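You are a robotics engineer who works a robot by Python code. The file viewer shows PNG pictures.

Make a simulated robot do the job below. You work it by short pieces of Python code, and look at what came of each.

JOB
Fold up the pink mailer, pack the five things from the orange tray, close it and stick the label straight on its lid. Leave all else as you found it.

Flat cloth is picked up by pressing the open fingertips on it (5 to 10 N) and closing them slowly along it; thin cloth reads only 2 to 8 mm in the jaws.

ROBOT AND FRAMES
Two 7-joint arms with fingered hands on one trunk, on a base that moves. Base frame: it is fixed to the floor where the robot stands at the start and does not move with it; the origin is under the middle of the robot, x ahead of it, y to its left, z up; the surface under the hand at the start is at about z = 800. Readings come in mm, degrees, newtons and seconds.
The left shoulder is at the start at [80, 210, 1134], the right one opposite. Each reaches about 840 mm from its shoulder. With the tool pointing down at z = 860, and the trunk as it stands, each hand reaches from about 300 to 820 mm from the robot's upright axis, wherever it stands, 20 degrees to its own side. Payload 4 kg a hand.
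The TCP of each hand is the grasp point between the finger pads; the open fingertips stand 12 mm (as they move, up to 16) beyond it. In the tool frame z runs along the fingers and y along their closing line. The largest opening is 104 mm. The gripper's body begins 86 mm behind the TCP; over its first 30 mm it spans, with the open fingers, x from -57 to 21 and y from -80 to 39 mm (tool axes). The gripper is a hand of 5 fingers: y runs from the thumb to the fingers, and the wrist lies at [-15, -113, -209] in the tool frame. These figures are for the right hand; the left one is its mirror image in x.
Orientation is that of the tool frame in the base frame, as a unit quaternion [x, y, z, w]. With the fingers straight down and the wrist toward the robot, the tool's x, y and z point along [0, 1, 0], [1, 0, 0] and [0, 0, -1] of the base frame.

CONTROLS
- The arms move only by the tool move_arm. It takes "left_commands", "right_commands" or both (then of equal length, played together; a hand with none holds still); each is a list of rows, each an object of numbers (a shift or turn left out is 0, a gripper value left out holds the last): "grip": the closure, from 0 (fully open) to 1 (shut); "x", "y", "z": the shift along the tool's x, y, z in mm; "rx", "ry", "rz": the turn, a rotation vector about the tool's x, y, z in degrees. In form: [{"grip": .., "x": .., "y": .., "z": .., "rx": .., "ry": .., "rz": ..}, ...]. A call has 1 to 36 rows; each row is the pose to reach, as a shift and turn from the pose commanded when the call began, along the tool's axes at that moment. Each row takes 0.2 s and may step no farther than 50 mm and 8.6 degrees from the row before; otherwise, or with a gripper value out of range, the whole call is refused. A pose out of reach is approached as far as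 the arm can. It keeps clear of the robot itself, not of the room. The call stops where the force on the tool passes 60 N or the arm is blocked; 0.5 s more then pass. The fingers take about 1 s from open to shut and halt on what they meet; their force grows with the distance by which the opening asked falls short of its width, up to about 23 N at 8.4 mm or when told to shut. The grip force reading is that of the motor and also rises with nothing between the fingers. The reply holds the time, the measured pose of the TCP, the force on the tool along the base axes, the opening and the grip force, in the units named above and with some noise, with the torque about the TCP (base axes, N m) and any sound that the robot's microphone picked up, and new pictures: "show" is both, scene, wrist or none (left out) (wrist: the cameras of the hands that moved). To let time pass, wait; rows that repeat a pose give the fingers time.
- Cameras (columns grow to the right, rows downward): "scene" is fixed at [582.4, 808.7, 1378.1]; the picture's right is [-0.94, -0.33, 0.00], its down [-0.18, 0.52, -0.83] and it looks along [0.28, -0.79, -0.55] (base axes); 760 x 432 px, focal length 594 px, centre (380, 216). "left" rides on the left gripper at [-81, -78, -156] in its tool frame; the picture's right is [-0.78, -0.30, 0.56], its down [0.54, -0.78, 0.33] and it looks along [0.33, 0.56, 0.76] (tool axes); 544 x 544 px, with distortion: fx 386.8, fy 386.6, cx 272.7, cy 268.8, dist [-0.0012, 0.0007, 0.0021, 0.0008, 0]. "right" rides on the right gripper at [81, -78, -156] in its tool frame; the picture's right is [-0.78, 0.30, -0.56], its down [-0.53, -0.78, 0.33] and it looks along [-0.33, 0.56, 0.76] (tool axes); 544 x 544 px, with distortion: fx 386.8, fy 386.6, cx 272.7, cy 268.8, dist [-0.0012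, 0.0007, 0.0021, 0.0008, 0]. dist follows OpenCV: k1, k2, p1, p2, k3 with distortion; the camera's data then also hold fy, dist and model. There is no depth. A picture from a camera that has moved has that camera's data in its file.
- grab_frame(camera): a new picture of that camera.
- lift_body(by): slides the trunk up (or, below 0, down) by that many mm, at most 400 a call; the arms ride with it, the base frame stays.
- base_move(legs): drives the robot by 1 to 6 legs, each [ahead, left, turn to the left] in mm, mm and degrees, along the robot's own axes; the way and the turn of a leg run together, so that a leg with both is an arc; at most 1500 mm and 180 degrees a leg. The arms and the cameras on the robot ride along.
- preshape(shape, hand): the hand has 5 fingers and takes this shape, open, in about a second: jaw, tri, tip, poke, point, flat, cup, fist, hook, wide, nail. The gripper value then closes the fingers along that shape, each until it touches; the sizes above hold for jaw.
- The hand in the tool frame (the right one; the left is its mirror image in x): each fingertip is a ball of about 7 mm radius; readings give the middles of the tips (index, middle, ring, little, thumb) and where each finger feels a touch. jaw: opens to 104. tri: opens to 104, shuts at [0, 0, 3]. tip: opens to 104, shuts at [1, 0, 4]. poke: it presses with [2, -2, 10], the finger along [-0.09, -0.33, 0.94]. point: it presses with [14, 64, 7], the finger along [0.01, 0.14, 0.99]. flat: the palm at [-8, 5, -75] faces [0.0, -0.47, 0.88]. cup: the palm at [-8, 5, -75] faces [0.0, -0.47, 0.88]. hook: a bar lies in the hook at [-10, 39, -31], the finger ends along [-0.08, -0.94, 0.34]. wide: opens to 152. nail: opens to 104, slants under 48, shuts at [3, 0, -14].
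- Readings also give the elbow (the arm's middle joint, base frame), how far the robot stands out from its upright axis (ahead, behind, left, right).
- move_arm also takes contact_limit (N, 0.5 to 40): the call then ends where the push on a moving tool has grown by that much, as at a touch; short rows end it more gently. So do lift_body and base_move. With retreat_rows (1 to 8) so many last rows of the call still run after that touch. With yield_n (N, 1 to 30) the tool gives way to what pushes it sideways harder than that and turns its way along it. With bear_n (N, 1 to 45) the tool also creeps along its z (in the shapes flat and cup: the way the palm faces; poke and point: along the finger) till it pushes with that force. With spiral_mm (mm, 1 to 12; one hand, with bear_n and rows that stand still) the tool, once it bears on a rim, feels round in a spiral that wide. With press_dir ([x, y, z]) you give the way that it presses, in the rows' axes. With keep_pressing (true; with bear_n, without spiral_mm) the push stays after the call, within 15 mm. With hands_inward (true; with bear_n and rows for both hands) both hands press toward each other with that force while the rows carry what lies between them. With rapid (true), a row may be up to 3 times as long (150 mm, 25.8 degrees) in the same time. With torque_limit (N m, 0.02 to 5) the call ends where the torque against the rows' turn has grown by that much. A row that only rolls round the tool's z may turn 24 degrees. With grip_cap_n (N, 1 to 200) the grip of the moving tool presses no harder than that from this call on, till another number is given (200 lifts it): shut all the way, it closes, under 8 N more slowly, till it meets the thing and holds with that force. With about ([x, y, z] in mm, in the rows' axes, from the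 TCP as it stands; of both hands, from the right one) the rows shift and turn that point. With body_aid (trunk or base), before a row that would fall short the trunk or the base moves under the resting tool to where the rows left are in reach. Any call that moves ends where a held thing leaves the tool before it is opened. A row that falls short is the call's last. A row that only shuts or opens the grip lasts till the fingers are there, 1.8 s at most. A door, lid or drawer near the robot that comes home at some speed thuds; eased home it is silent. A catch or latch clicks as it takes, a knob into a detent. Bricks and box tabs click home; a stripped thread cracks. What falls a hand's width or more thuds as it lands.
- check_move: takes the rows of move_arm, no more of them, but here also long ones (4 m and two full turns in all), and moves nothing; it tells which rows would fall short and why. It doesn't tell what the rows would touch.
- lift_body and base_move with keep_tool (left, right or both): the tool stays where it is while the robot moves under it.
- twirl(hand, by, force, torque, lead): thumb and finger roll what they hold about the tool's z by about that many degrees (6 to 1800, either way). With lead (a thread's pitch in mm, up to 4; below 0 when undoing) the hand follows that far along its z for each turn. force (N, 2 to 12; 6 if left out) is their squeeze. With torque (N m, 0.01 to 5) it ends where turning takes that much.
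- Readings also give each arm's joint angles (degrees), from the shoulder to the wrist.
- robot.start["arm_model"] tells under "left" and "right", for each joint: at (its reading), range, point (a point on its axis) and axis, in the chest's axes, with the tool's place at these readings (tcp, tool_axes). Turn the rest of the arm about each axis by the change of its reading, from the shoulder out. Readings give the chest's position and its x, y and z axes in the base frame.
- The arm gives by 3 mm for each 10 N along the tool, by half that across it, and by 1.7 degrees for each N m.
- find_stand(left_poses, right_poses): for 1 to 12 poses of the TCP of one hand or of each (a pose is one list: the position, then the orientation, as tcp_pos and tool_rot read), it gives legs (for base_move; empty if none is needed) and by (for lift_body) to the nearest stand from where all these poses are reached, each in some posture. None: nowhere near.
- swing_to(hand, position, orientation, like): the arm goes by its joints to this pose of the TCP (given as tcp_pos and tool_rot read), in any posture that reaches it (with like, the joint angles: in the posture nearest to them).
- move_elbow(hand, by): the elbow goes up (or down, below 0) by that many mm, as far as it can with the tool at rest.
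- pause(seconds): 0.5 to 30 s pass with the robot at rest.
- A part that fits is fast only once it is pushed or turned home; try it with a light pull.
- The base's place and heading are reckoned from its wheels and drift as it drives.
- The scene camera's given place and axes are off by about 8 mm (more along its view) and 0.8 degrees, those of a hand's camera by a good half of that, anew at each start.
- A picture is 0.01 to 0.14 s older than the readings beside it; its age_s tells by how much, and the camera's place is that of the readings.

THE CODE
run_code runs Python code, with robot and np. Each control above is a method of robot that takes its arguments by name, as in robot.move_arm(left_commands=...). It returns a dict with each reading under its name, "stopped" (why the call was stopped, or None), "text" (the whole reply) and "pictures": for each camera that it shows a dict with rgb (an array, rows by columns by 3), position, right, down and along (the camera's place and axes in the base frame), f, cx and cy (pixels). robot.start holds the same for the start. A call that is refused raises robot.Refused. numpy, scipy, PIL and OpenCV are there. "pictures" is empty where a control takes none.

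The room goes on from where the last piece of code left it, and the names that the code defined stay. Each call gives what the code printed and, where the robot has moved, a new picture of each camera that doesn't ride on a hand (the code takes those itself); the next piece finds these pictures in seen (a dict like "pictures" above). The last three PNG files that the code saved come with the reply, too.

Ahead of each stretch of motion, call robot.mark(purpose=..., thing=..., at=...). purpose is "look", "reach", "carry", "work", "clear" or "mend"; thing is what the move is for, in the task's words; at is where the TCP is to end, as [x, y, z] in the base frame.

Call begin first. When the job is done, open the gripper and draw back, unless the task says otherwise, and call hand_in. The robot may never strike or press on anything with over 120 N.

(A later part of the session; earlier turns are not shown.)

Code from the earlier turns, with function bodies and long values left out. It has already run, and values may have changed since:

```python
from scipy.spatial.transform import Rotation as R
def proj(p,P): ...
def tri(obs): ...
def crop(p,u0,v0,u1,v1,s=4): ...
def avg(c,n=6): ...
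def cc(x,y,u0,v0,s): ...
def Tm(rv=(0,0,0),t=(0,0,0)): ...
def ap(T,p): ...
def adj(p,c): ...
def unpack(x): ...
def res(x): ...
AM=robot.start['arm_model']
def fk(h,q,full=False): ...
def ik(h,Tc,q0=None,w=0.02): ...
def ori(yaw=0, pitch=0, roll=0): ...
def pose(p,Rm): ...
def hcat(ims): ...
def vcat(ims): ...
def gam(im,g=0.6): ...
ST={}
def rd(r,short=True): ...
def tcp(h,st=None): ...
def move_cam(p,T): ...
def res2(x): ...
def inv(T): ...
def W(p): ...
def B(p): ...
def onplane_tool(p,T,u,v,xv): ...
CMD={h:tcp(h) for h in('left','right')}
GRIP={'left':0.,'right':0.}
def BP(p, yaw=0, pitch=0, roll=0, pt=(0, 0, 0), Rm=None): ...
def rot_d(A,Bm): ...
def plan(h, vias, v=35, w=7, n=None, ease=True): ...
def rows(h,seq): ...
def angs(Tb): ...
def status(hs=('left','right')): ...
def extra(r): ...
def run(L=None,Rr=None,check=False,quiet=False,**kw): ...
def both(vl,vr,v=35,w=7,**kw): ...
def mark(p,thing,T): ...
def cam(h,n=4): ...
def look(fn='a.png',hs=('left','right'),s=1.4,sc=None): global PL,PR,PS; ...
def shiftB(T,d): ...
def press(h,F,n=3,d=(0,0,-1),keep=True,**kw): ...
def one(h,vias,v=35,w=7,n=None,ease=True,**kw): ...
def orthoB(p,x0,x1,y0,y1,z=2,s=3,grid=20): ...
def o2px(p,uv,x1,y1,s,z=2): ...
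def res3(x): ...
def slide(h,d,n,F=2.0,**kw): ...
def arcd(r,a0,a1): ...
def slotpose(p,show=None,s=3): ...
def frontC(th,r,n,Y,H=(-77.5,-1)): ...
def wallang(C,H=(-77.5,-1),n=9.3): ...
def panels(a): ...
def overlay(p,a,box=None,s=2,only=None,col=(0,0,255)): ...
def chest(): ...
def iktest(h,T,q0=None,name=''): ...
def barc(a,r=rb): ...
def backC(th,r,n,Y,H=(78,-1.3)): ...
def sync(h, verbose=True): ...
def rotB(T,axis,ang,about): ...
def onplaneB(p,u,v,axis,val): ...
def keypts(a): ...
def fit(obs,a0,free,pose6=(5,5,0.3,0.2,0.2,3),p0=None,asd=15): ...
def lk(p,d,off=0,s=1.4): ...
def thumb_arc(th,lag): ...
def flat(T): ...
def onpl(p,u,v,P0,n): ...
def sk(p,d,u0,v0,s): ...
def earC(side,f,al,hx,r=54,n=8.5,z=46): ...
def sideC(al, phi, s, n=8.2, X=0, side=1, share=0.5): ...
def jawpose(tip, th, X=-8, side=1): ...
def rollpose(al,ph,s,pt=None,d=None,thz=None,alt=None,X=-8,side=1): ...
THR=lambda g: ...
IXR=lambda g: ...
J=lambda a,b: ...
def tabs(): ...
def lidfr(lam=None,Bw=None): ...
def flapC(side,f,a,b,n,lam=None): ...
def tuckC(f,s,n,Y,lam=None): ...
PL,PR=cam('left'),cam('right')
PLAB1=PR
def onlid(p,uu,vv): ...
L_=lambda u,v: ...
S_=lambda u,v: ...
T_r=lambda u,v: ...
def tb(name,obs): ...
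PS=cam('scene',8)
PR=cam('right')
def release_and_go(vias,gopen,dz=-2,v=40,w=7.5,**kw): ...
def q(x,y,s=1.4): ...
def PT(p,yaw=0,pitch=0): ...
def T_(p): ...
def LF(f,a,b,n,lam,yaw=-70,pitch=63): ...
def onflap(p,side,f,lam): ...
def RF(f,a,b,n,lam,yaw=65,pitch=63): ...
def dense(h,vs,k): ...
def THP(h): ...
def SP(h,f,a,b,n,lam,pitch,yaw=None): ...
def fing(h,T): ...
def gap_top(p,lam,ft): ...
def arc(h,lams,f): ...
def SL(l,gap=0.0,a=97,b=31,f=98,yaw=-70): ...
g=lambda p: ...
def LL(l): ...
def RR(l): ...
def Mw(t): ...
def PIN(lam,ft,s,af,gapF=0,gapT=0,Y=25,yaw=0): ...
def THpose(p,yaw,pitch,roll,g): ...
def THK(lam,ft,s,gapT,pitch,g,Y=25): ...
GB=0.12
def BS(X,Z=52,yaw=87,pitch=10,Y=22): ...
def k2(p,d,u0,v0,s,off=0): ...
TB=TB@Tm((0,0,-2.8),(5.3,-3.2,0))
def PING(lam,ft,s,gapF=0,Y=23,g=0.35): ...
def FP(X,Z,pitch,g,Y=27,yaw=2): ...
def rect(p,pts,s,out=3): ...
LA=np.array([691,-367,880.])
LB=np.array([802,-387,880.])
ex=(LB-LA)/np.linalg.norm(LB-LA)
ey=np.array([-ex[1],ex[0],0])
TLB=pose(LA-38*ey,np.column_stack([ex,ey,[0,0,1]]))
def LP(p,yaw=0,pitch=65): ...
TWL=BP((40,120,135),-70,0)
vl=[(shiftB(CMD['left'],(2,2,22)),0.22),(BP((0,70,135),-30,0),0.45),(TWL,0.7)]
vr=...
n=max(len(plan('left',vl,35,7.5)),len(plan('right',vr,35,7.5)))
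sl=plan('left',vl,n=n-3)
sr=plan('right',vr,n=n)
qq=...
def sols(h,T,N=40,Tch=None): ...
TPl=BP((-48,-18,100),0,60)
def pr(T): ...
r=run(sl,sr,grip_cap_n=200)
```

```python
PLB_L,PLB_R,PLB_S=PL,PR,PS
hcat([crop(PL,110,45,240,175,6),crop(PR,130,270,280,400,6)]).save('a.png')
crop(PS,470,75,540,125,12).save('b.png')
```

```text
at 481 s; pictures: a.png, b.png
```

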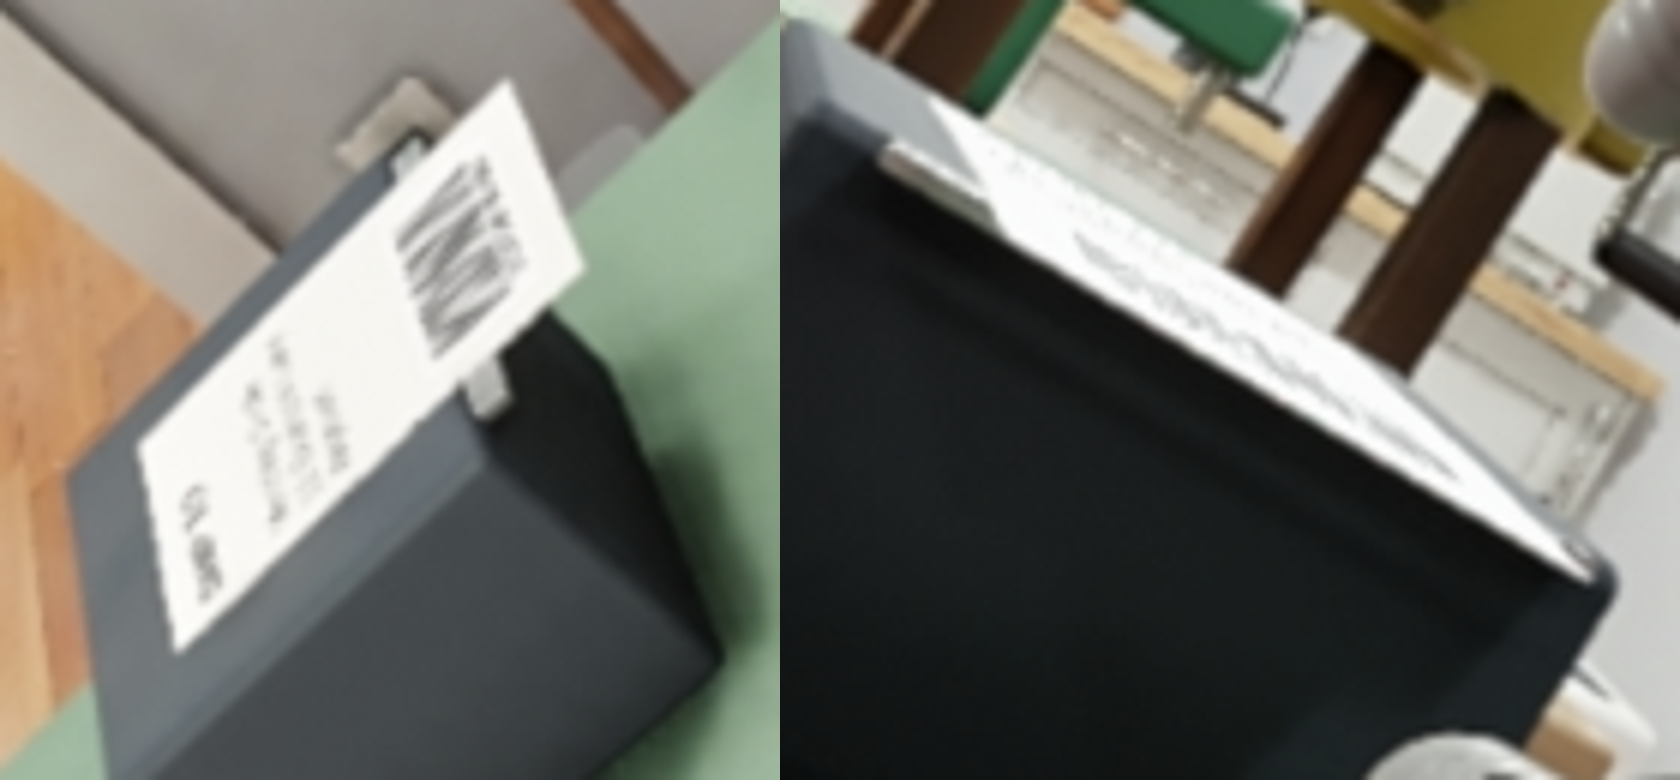

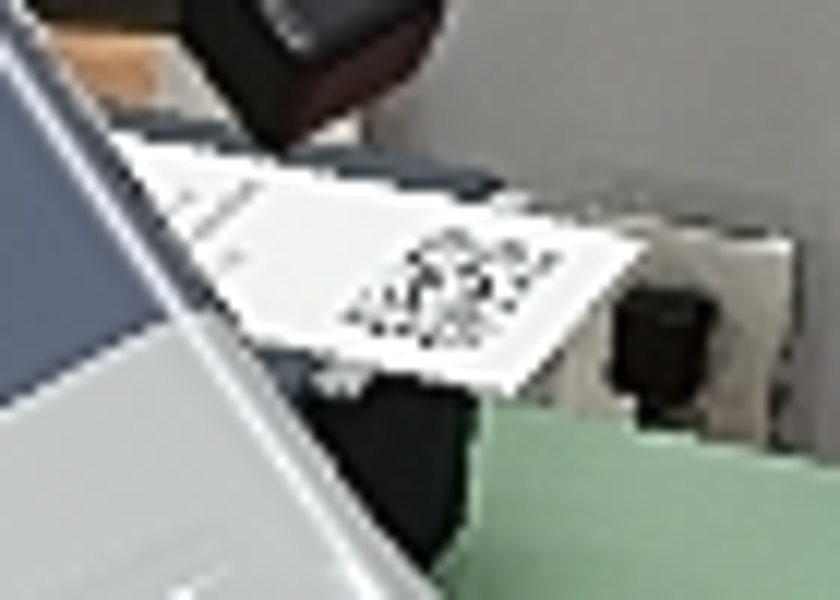

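```python
cl=lambda x,y:(PL,*cc(x,y,110,45,6)); cr=lambda x,y:(PR,*cc(x-780,y,130,270,6)); cs=lambda x,y:(PS,*cc(x,y,470,75,12)); c1=lambda x,y:(PLAB1,*cc(x-800,y,130,310,4))
O={'FL':[cl(588,267),cr(1003,233),cs(510,397),c1(1034,510)],'FR':[cl(508,78),cr(1600,584),cs(648,243),c1(1299,584)],'BL':[cl(177,655),cr(925,96),c1(1048,128)],'BR':[cl(135,444),c1(1263,220)]}
C={}
for k_,o in O.items():
    X,e=tri(o); C[k_]=X; print(k_,ap(inv(TLB),[X])[0],np.round(e,1))
    if len(o)>2: X,e=tri([x for x in o if x[0] is PR or x[0] is PLAB1]); print('   right cam only',ap(inv(TLB),[X])[0],np.round(e,1))
X,e=tri([cl(486,421),cr(880,157),c1(990,403)]); print('lip',ap(inv(TLB),[X])[0],e)
for z in (0,):
    print([ap(inv(TLB),[W(onplaneB(PL,*o[0][1:],2,B(TLB[:3,3])[2]+z))])[0] for o in O.values()])
    print([ap(inv(TLB),[W(onplaneB(PLAB1,*o[-1][1:],2,B(TLB[:3,3])[2]+z))])[0] for o in O.values()])
```

```text
FL [ 7.1 37.4 -5.9] [0.8 1.8 1.2 0.3]
   right cam only [ 8.1 37.4 -7.5] [0.5 0.5]
FR [  8.2 -39.6  -6. ] [1.1 2.  1.7 1.4]
   right cam only [ 10.2 -40.4  -8.2] [0.2 0.2]
BL [122.8  38.5  -5.9] [1.5 1.7 0.6]
   right cam only [124.9  38.4  -7.3] [0.7 0.7]
BR [121.7 -36.5  -3. ] [0.7 0.7]
lip [36.9 48.1 -9.8] [3.0506245458379944, 0.9739427027282882, 2.923340132263164]
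[array([ 4.9, 47. ,  0. ]), array([  6.1, -28.9,  -0. ]), array([117.9,  46.8,   0. ]), array([119.8, -31. ,  -0. ])]
[array([ 2.8, 41.3,  0. ]), array([  4.3, -32.9,  -0. ]), array([116.9,  42. ,   0. ]), array([117.3, -33.3,  -0. ])]
at 481 s; pictures: none, as the robot has not moved
```

```python
TLB=TLB@Tm((0,0,0.5),(8.5,-1,-6.7))
def LP(p,yaw=0,pitch=63,pt=(0,0,3.8)):
    Rm=ori(yaw,pitch,0); return TLB@pose(np.asarray(p,float)-Rm@np.array(pt),Rm)
mark('reach','label',LP((14,0,0)))
r=rd(robot.preshape(shape='tri',hand='right')); GRIP['right']=0.0
r=one('right',[(LP((-20,0,3)),0.5),(LP((14,0,0)),0.68)],v=18,contact_limit=5)
if r['stopped']: sync('right')
print(ap(inv(TLB)@tcp('right'),ST['right_fingertips']),B(ST['right_elbow']))
look('a.png',sc=(440,40,700,200,4))
```

```text
> right joints allow a turn about the tool's z of: [30.0, -320.0]
right tcp [ 190.6 -232.8   74.3] ypr [20.  62.8  0.1] F [0.1 0.9 0.1] gap 31.9 gf 0.1 idx [ 201.4 -219.3   93.1] thumb [ 182.3 -235.7   50.8] q [51, 23, -45, 73, 135, -22, -117] err 1.4
[[ 26.    7.6  20.4]
 [ 25.6 -10.6  20.7]
 [-40.8 -25.7  20. ]
 [-47.7 -36.3  23.1]
 [  2.4  -1.  -22. ]] [-327.1 -338.9   50.8]
at 486 s; pictures: scene, a.png, s.png
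```

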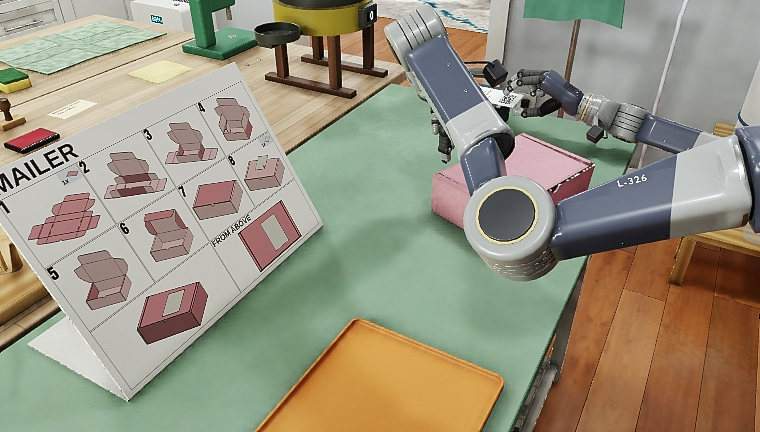

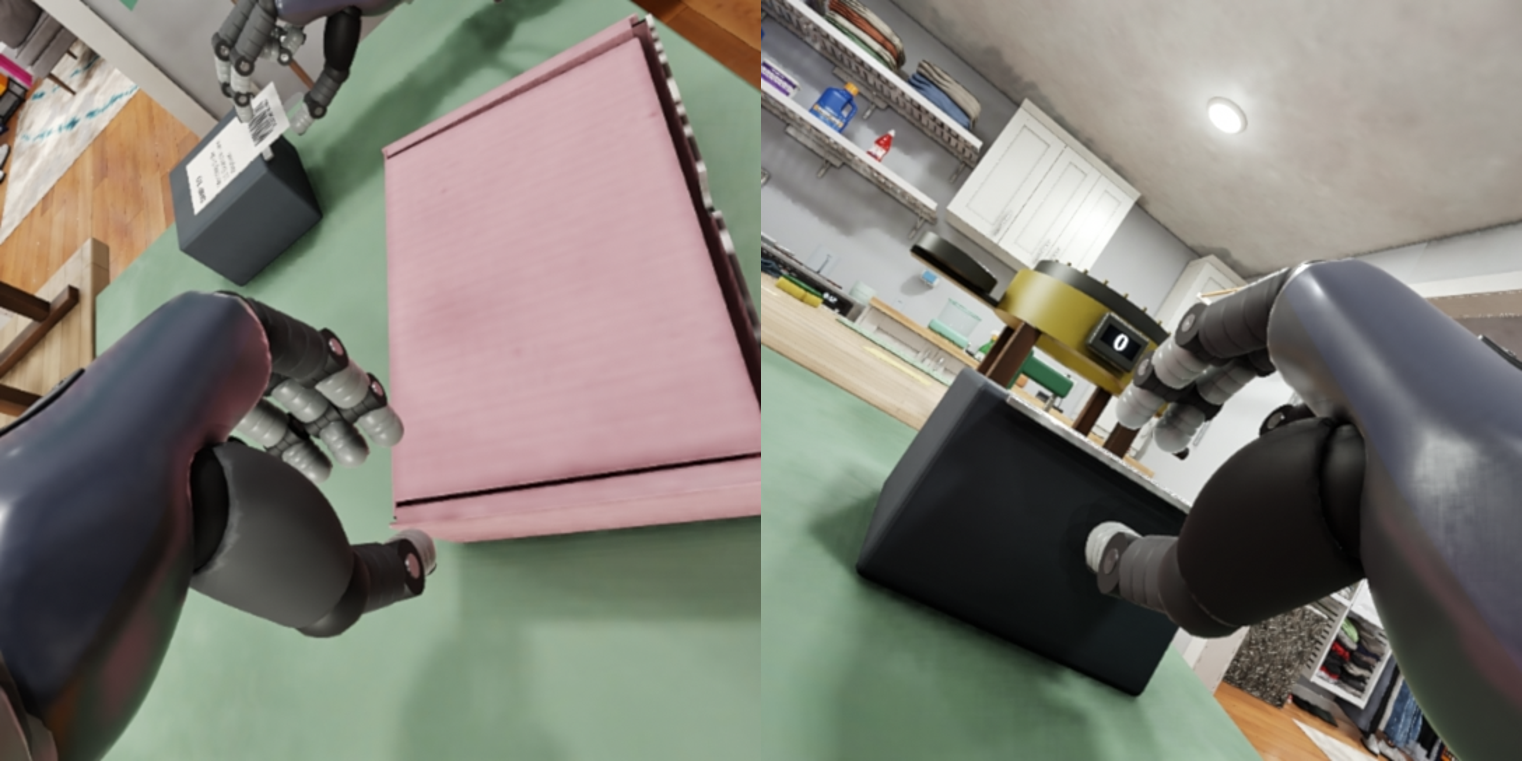

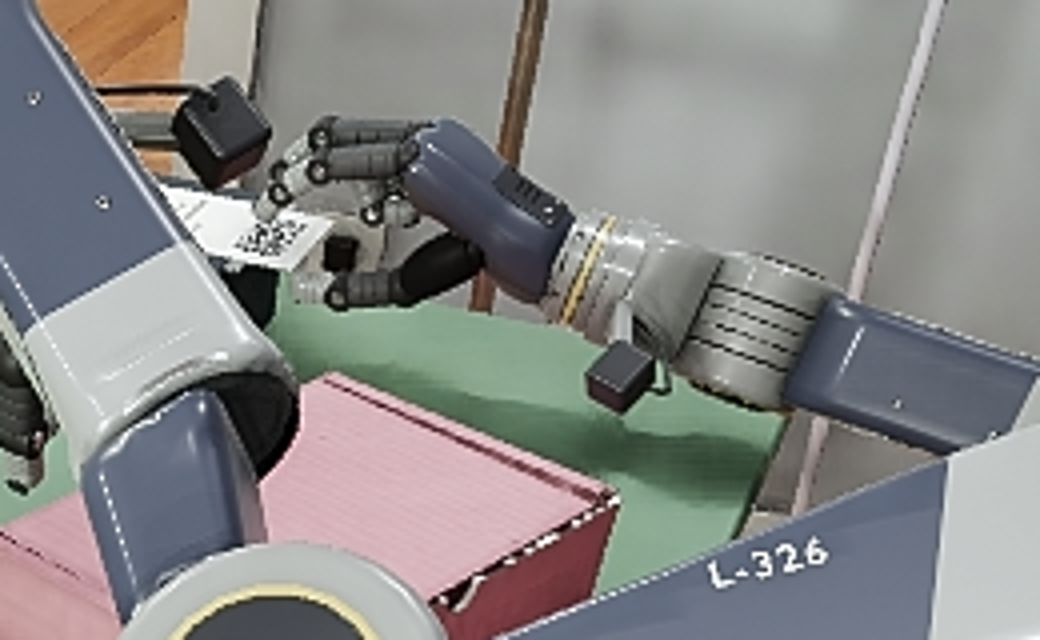

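```python
Pp=ap(tcp('right'),[[0,0,3.8]])
print(proj(PR,Pp)*1.4+0.7+[761,0], proj(PR,ap(TLB,[[0,38,0],[0,0,0],[115,38,0]]))*1.4+0.7+[761,0], ap(inv(TLB),[PR['position']]))
crop(PR,150,250,330,420,5).save('b.png')
```

```text
[[1141.6  477.7]] [[1057.5  426.2]
 [1155.3  486. ]
 [1007.9  391.7]] [[-158.3   80.5    2.4]]
at 486 s; pictures: b.png
```

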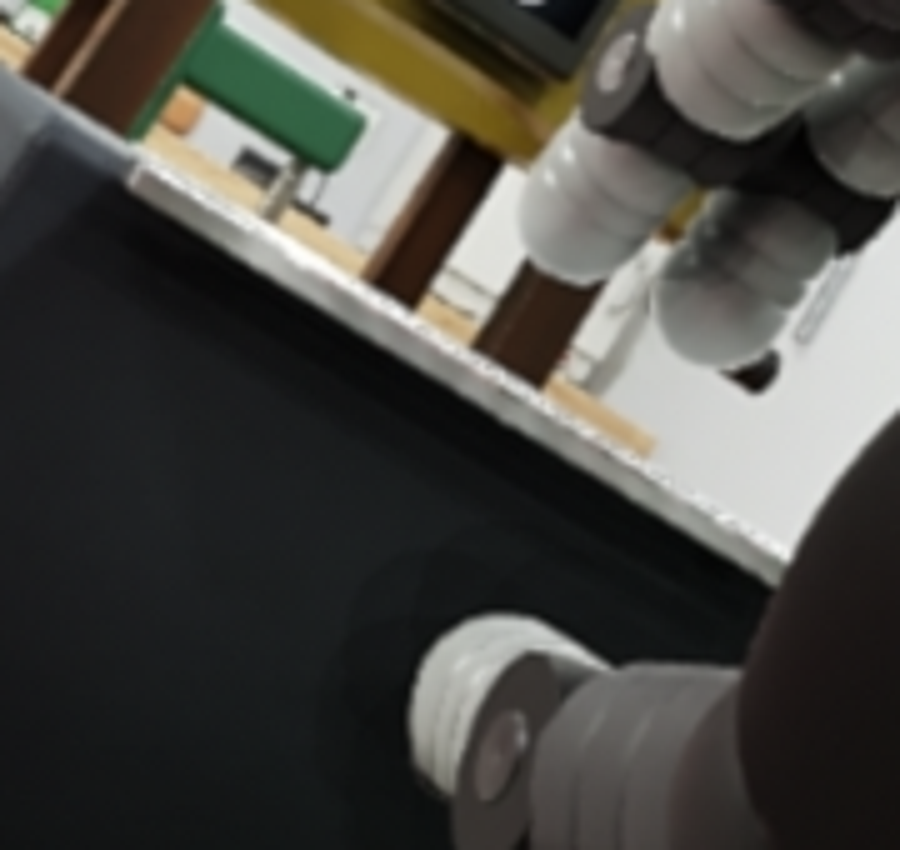

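```python
TG=LP((16,0.5,1.0))
r=run(None,[(TG,0.75),(TG,1.0),(TG,1.0)],grip_cap_n=10)
print(ST['right_fingertips']); print(ap(inv(TLB)@tcp('right'),ST['right_fingertips']))
look('a.png',sc=(440,40,700,200,4))
```

```text
> left_mean force: [-0.05, -0.16, -0.26]
  > right_mean force: [0.76, -0.66, 4.43]
  > right_touch: [[9.0, 1.8, 5.7], [-6.0, 3.1, 8.4], -, -, [0.2, -2.7, -4.5]]
  > right joints allow a turn about the tool's z of: [30.0, -320.0]
right tcp [ 192.2 -232.7   78.1] ypr [20.6 63.1  0.2] F [ 0.8 -0.6  4.7] gap 0.1 gf 10.5 idx [ 196.3 -221.3   80.5] thumb [ 190.2 -233.    70.9] q [51, 24, -45, 73, 135, -22, -116] err 3.4
[[9.2, 5.7, 5.9], [-7.7, 7.2, 3.6], [-24.5, -7.1, -61.2], [-35.8, -6.7, -67.3], [0.4, -7.3, 1.5]]
[[ 20.5   7.5   7.7]
 [ 19.2  -9.4  10.1]
 [-45.  -26.5  26.6]
 [-50.2 -37.8  29.7]
 [ 10.7  -1.3  -1.9]]
at 488 s; pictures: scene, a.png, s.png
```

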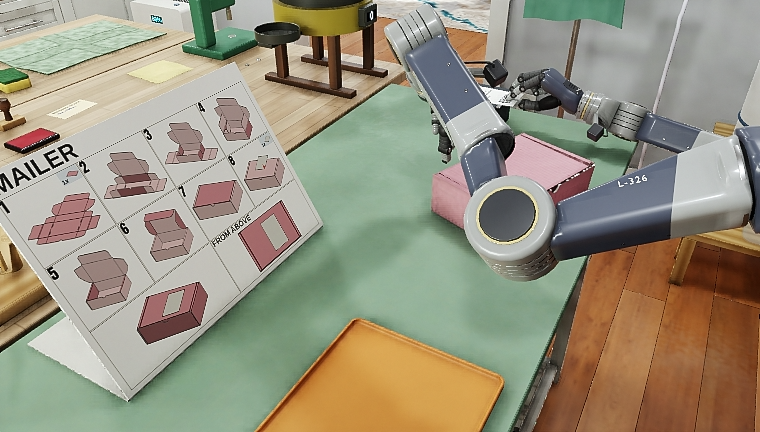

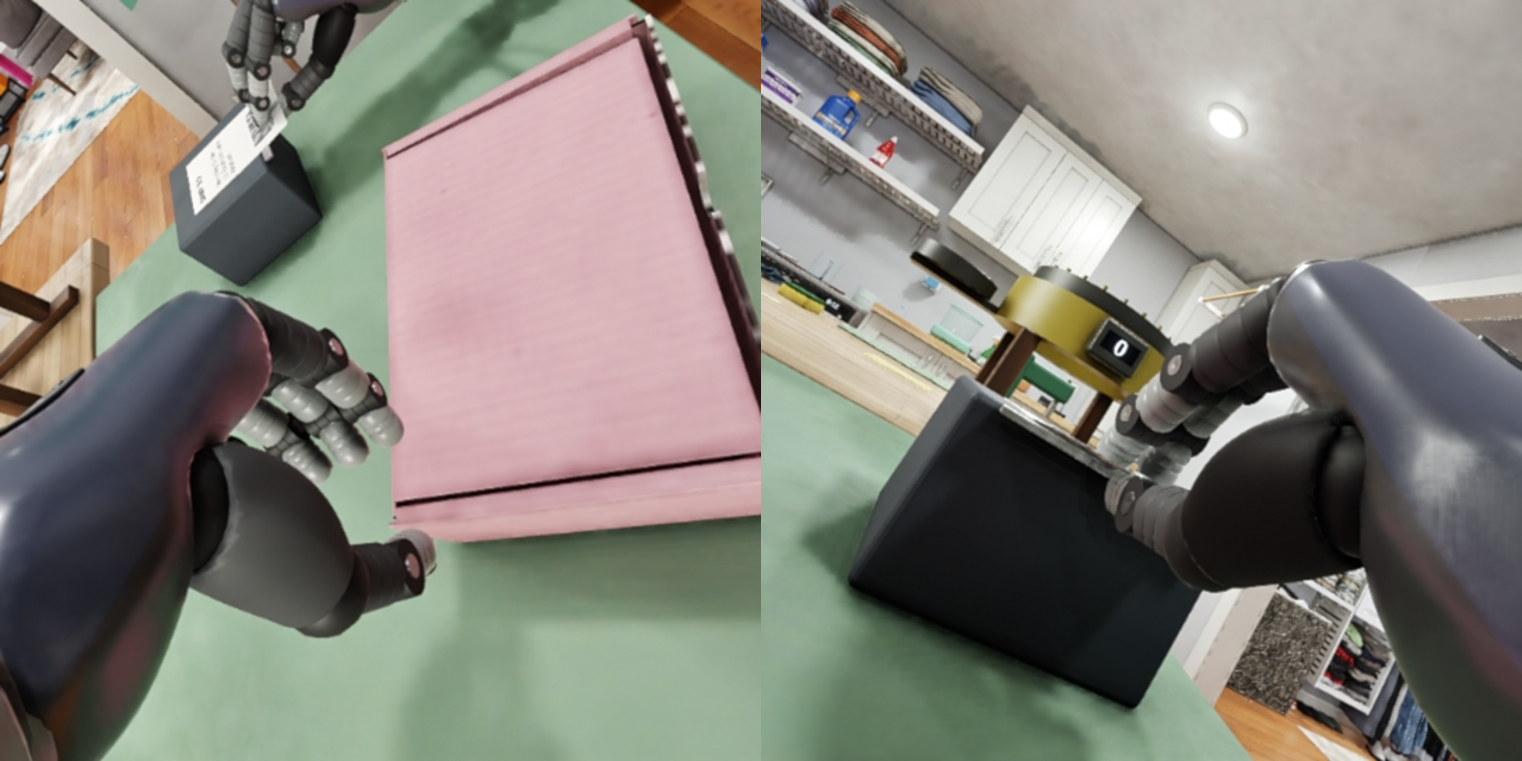

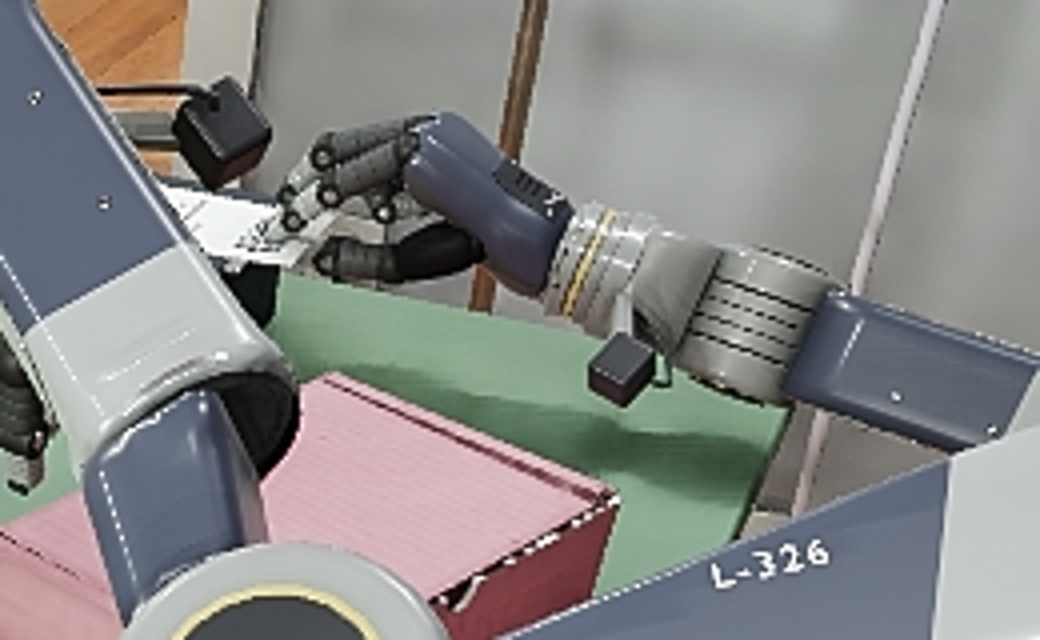

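```python
mark('work','label: peel it off the dispenser',LP((-10,0.5,25)))
r=one('right',[LP((15,0.5,6)),LP((8,0.5,14))],n=4,ease=False,contact_limit=7)
if r['stopped']: sync('right')
print(ST['right_fingertips'])
look('a.png',sc=(440,40,700,200,4))
hcat([crop(PL,110,20,260,210,4),crop(PR,120,230,330,420,4)]).save('a.png')
```

```text
> right_touch: [[9.4, -0.5, 5.4], [-8.4, 0.1, 5.2], -, -, [-0.5, -2.3, 0.6]]
  > right joints allow a turn about the tool's z of: [30.0, -320.0]
  > stopped in row 4 (right hand): the force on the tool changed by as much as was asked; the commanded pose now lies on the row's line, as far along as the tool got
STOPPED stopped in row 4 (right hand): the force on the tool changed by as much as was asked; the commanded pose now lies on the row's line, as far along as the tool got
right tcp [ 188.9 -233.    80.8] ypr [20.5 62.8  0.2] F [-2.6 -1.4  1.9] gap 0.1 gf 9.6 idx [ 190.4 -221.8   82.4] thumb [ 186.9 -233.3   73.6] q [52, 24, -46, 74, 133, -21, -114] err 0.0
sync right cmd-measured [1.9 1.8 1.8] 0.26 cmd-tracked [1.9 1.8 1.8] 0.26
[[9.9, 3.8, 4.0], [-8.8, 5.2, 3.1], [-24.7, -5.1, -64.6], [-36.7, -6.0, -69.1], [0.4, -7.3, 1.5]]
at 489 s; pictures: scene, s.png, a.png
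```

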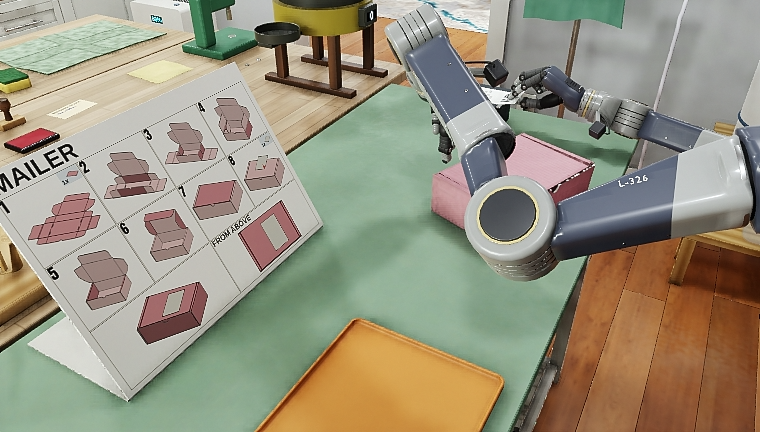

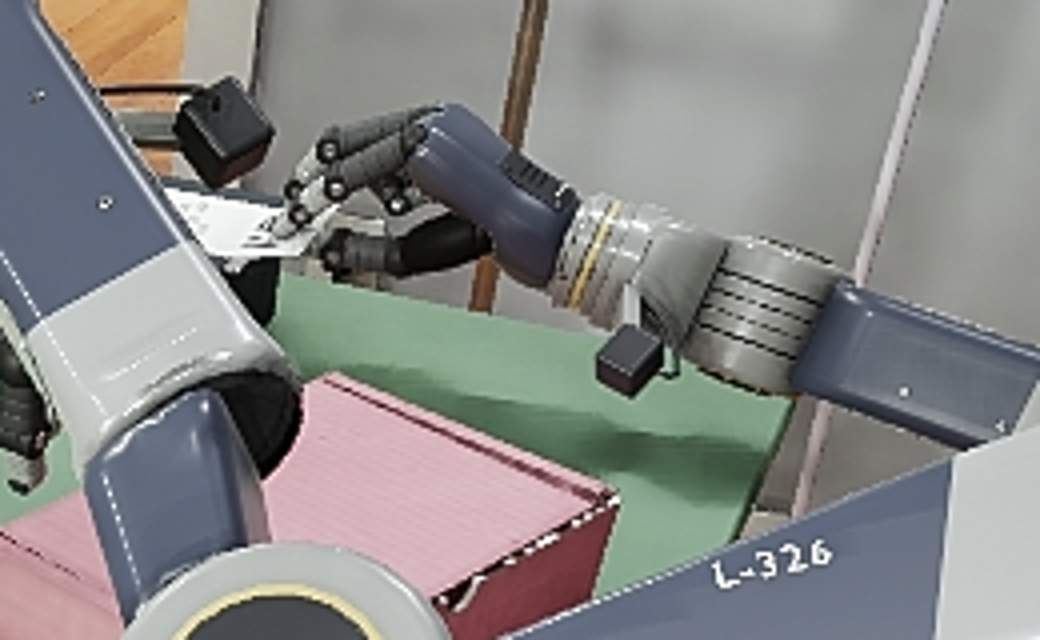

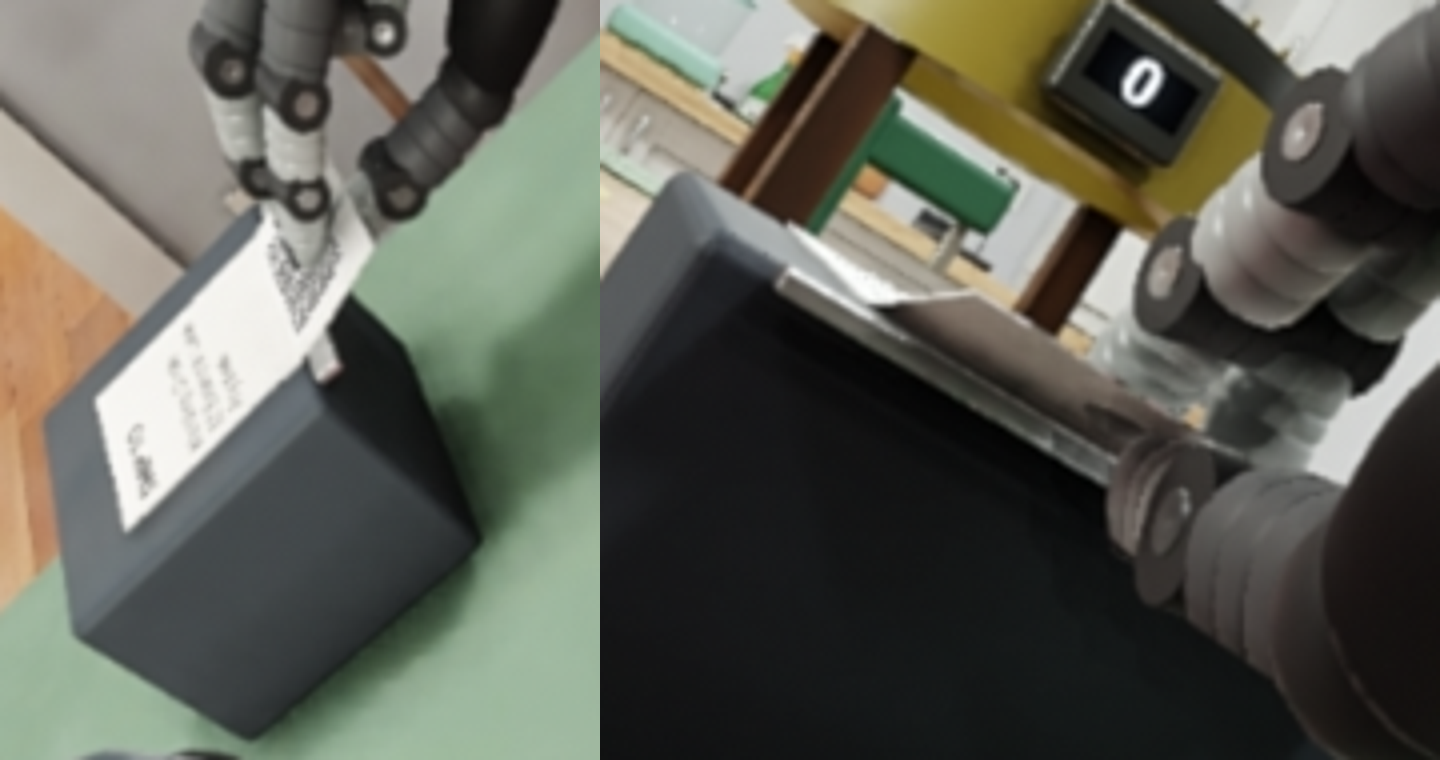

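```python
p0=ap(inv(TLB)@CMD['right'],[[0,0,3.8]])[0]; print(p0, ap(inv(TLB)@tcp('right'),ST['right_fingertips'])[[0,1,4]])
r=one('right',[LP((p0[0]+0.5,0.5,p0[2]+7)),LP((p0[0]+6,0.5,p0[2]+25))],n=5,ease=False,contact_limit=9)
if r['stopped']: sync('right')
print(ST['right_fingertips'])
look('a.png',sc=(440,40,700,200,4))
hcat([crop(PL,100,10,250,200,4),crop(PR,120,250,330,440,4)]).save('a.png')
```

```text
[15.3  0.2  8.1] [[14.8  9.1  9.6]
 [14.7 -9.6 11.2]
 [ 7.5 -0.4  0.8]]
  > right_touch: [[8.7, -1.5, 2.9], [-8.9, -0.2, 2.0], -, -, [-0.4, -0.8, 2.8]]
  > right joints allow a turn about the tool's z of: [340.0, -310.0]
right tcp [ 196.1 -228.3  106.2] ypr [20.5 63.  -0.2] F [ 0.2 -0.2 -0.1] gap 0.0 gf 10.1 idx [ 197.6 -217.2  107.7] thumb [ 195.4 -229.    99.8] q [53, 27, -50, 77, 130, -17, -108] err 1.5
[[9.9, 3.8, 4.0], [-8.8, 5.2, 3.1], [-24.7, -5.1, -64.6], [-36.7, -6.0, -69.1], [-0.4, -6.1, 2.0]]
at 491 s; pictures: scene, s.png, a.png
```

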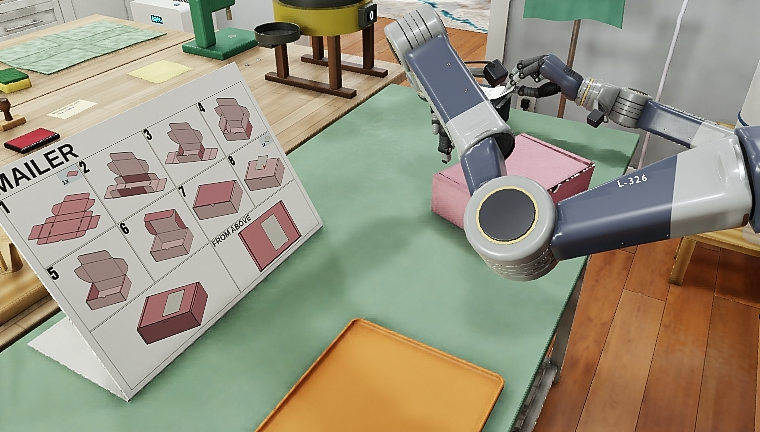

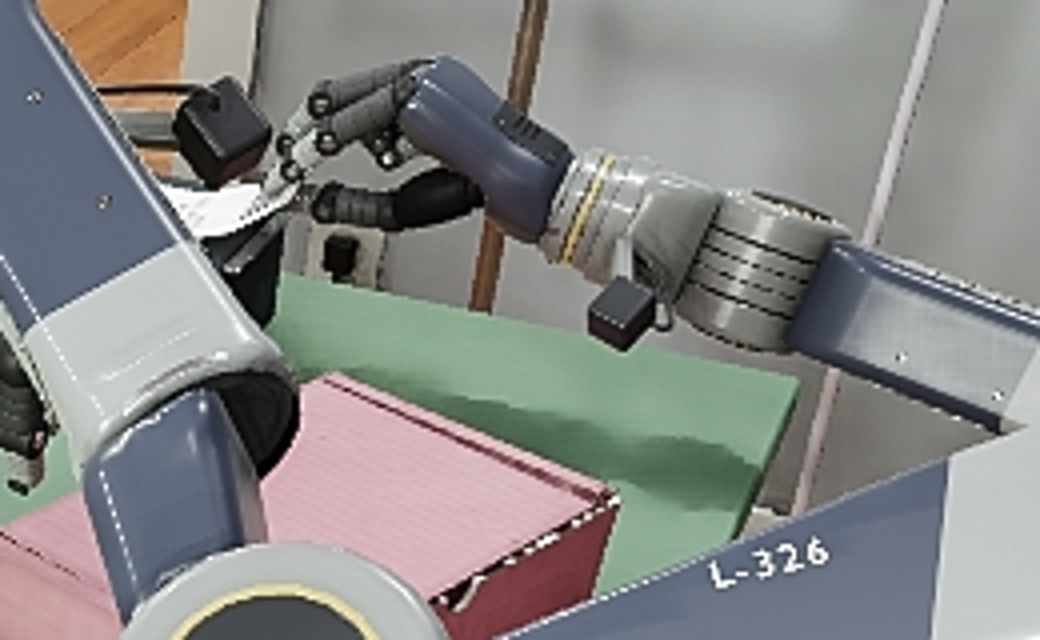

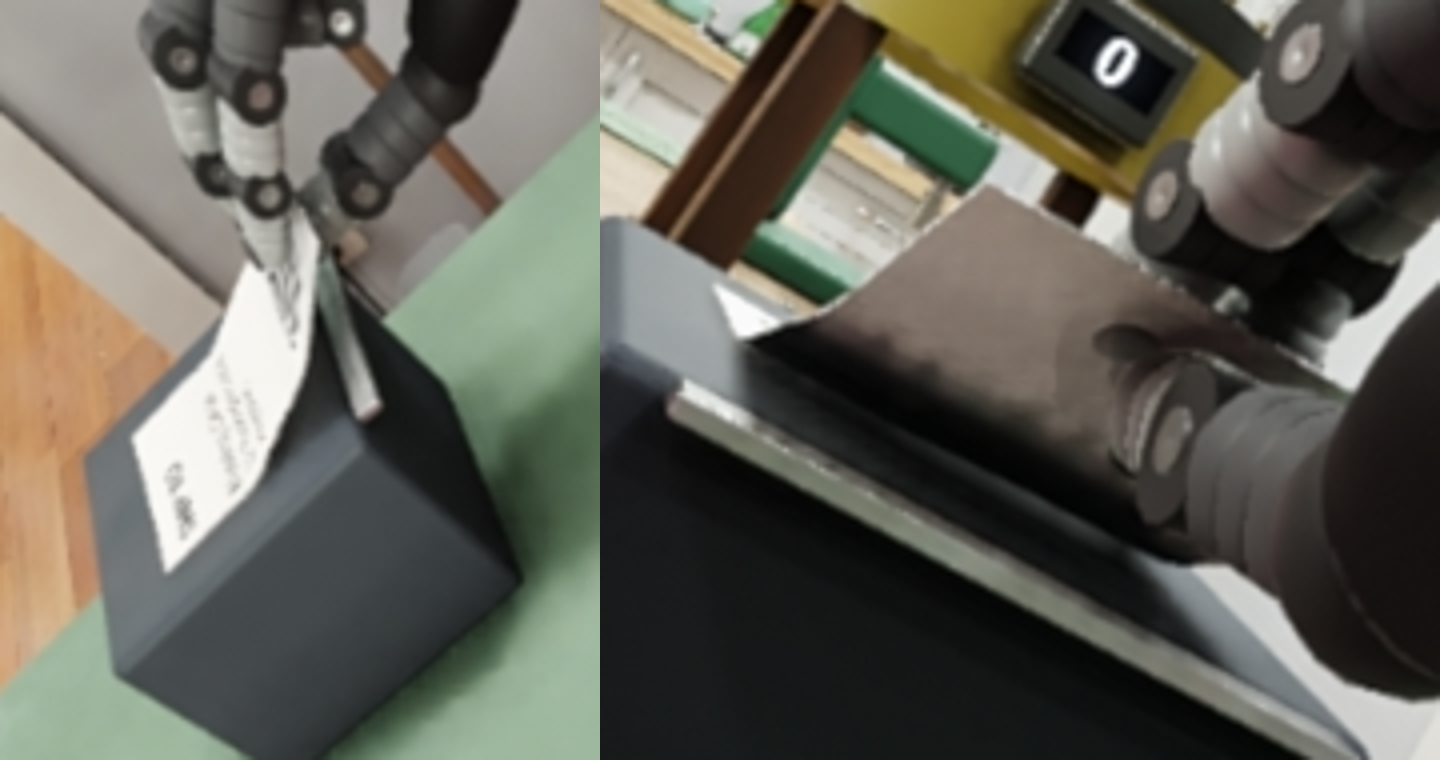

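```python
r=one('right',[LP((p0[0]+12,0.5,p0[2]+48)),LP((p0[0]+10,0.5,p0[2]+80))],n=5,ease=False,contact_limit=7)
if r['stopped']: sync('right')
print(ST['right_fingertips'])
look('a.png',sc=(420,0,700,180,4))
```

```text
> right_touch: [[9.2, -0.9, 3.0], [-9.0, 0.1, 1.9], -, -, [-0.6, -1.6, 1.9]]
  > right joints allow a turn about the tool's z of: [340.0, -320.0]
right tcp [ 199.5 -228.5  161.5] ypr [20.5 63.  -0.2] F [-0.2  0.3 -0.4] gap 1.5 gf 10.1 idx [ 201.  -217.4  163. ] thumb [ 198.7 -229.3  155.1] q [60, 37, -64, 83, 125, -7, -91] err 1.7
[[9.9, 3.8, 4.0], [-8.2, 4.5, 2.6], [-24.7, -5.1, -64.6], [-36.7, -6.0, -69.1], [-0.4, -6.1, 2.0]]
at 494 s; pictures: scene, a.png, s.png
```

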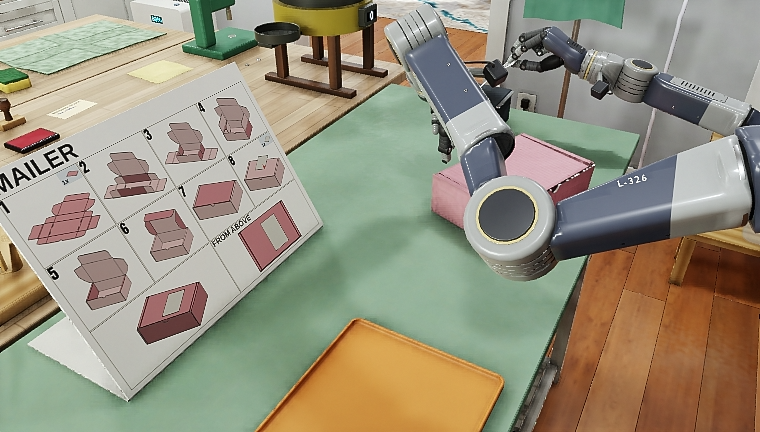

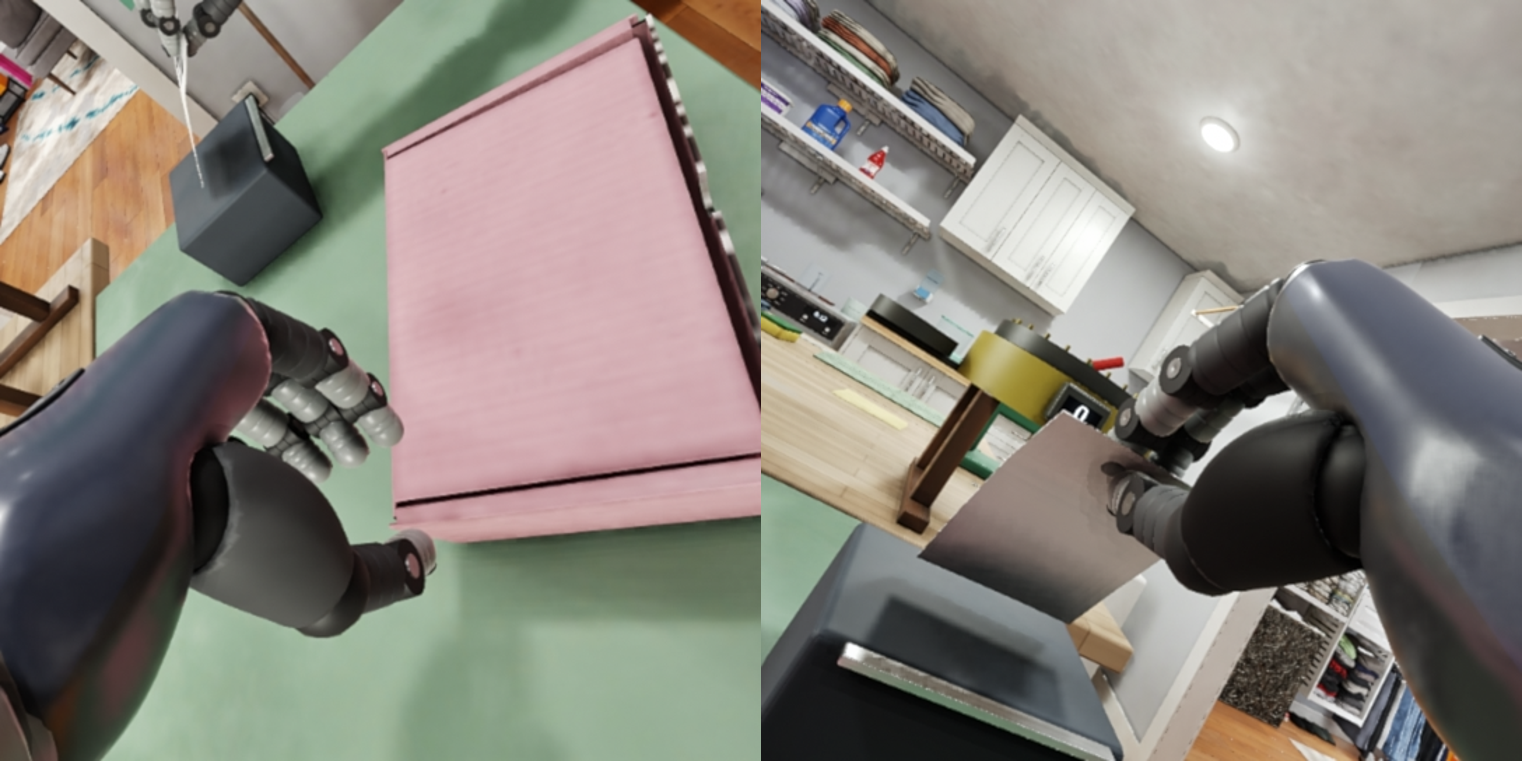

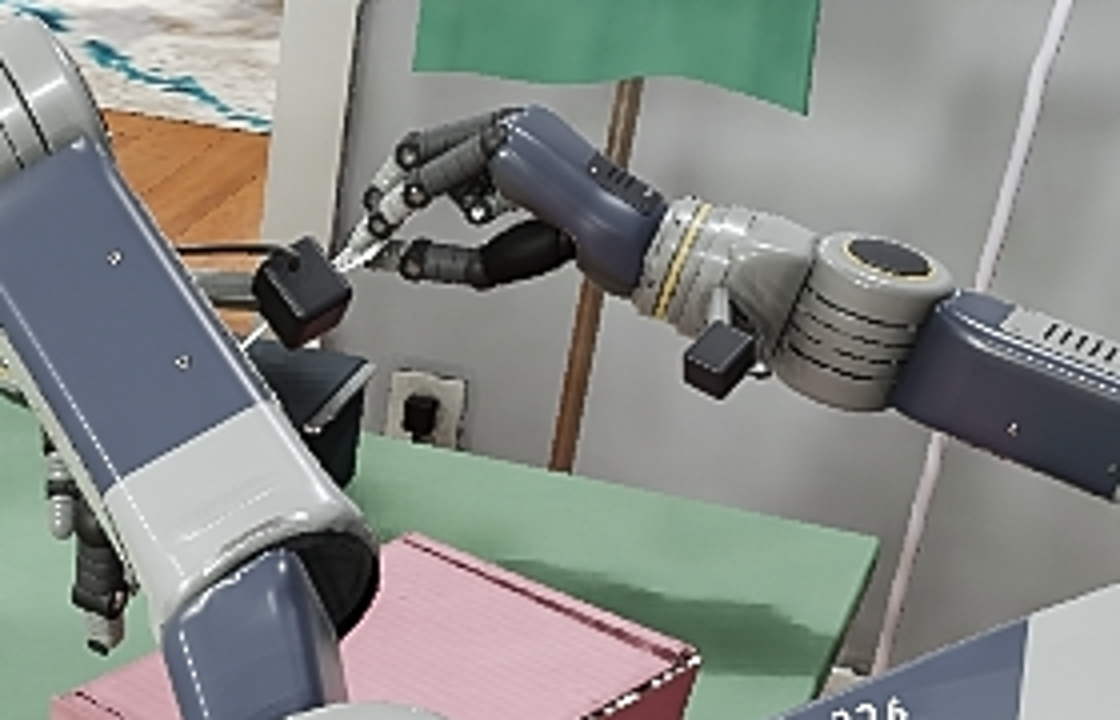

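```python
PH_L,PH_R,PH_S=PL,PR,PS; TH0=tcp('right')
hcat([crop(PL,100,0,180,150,6),crop(PR,100,280,310,455,5)]).save('a.png')
```

```text
at 494 s; pictures: a.png
```

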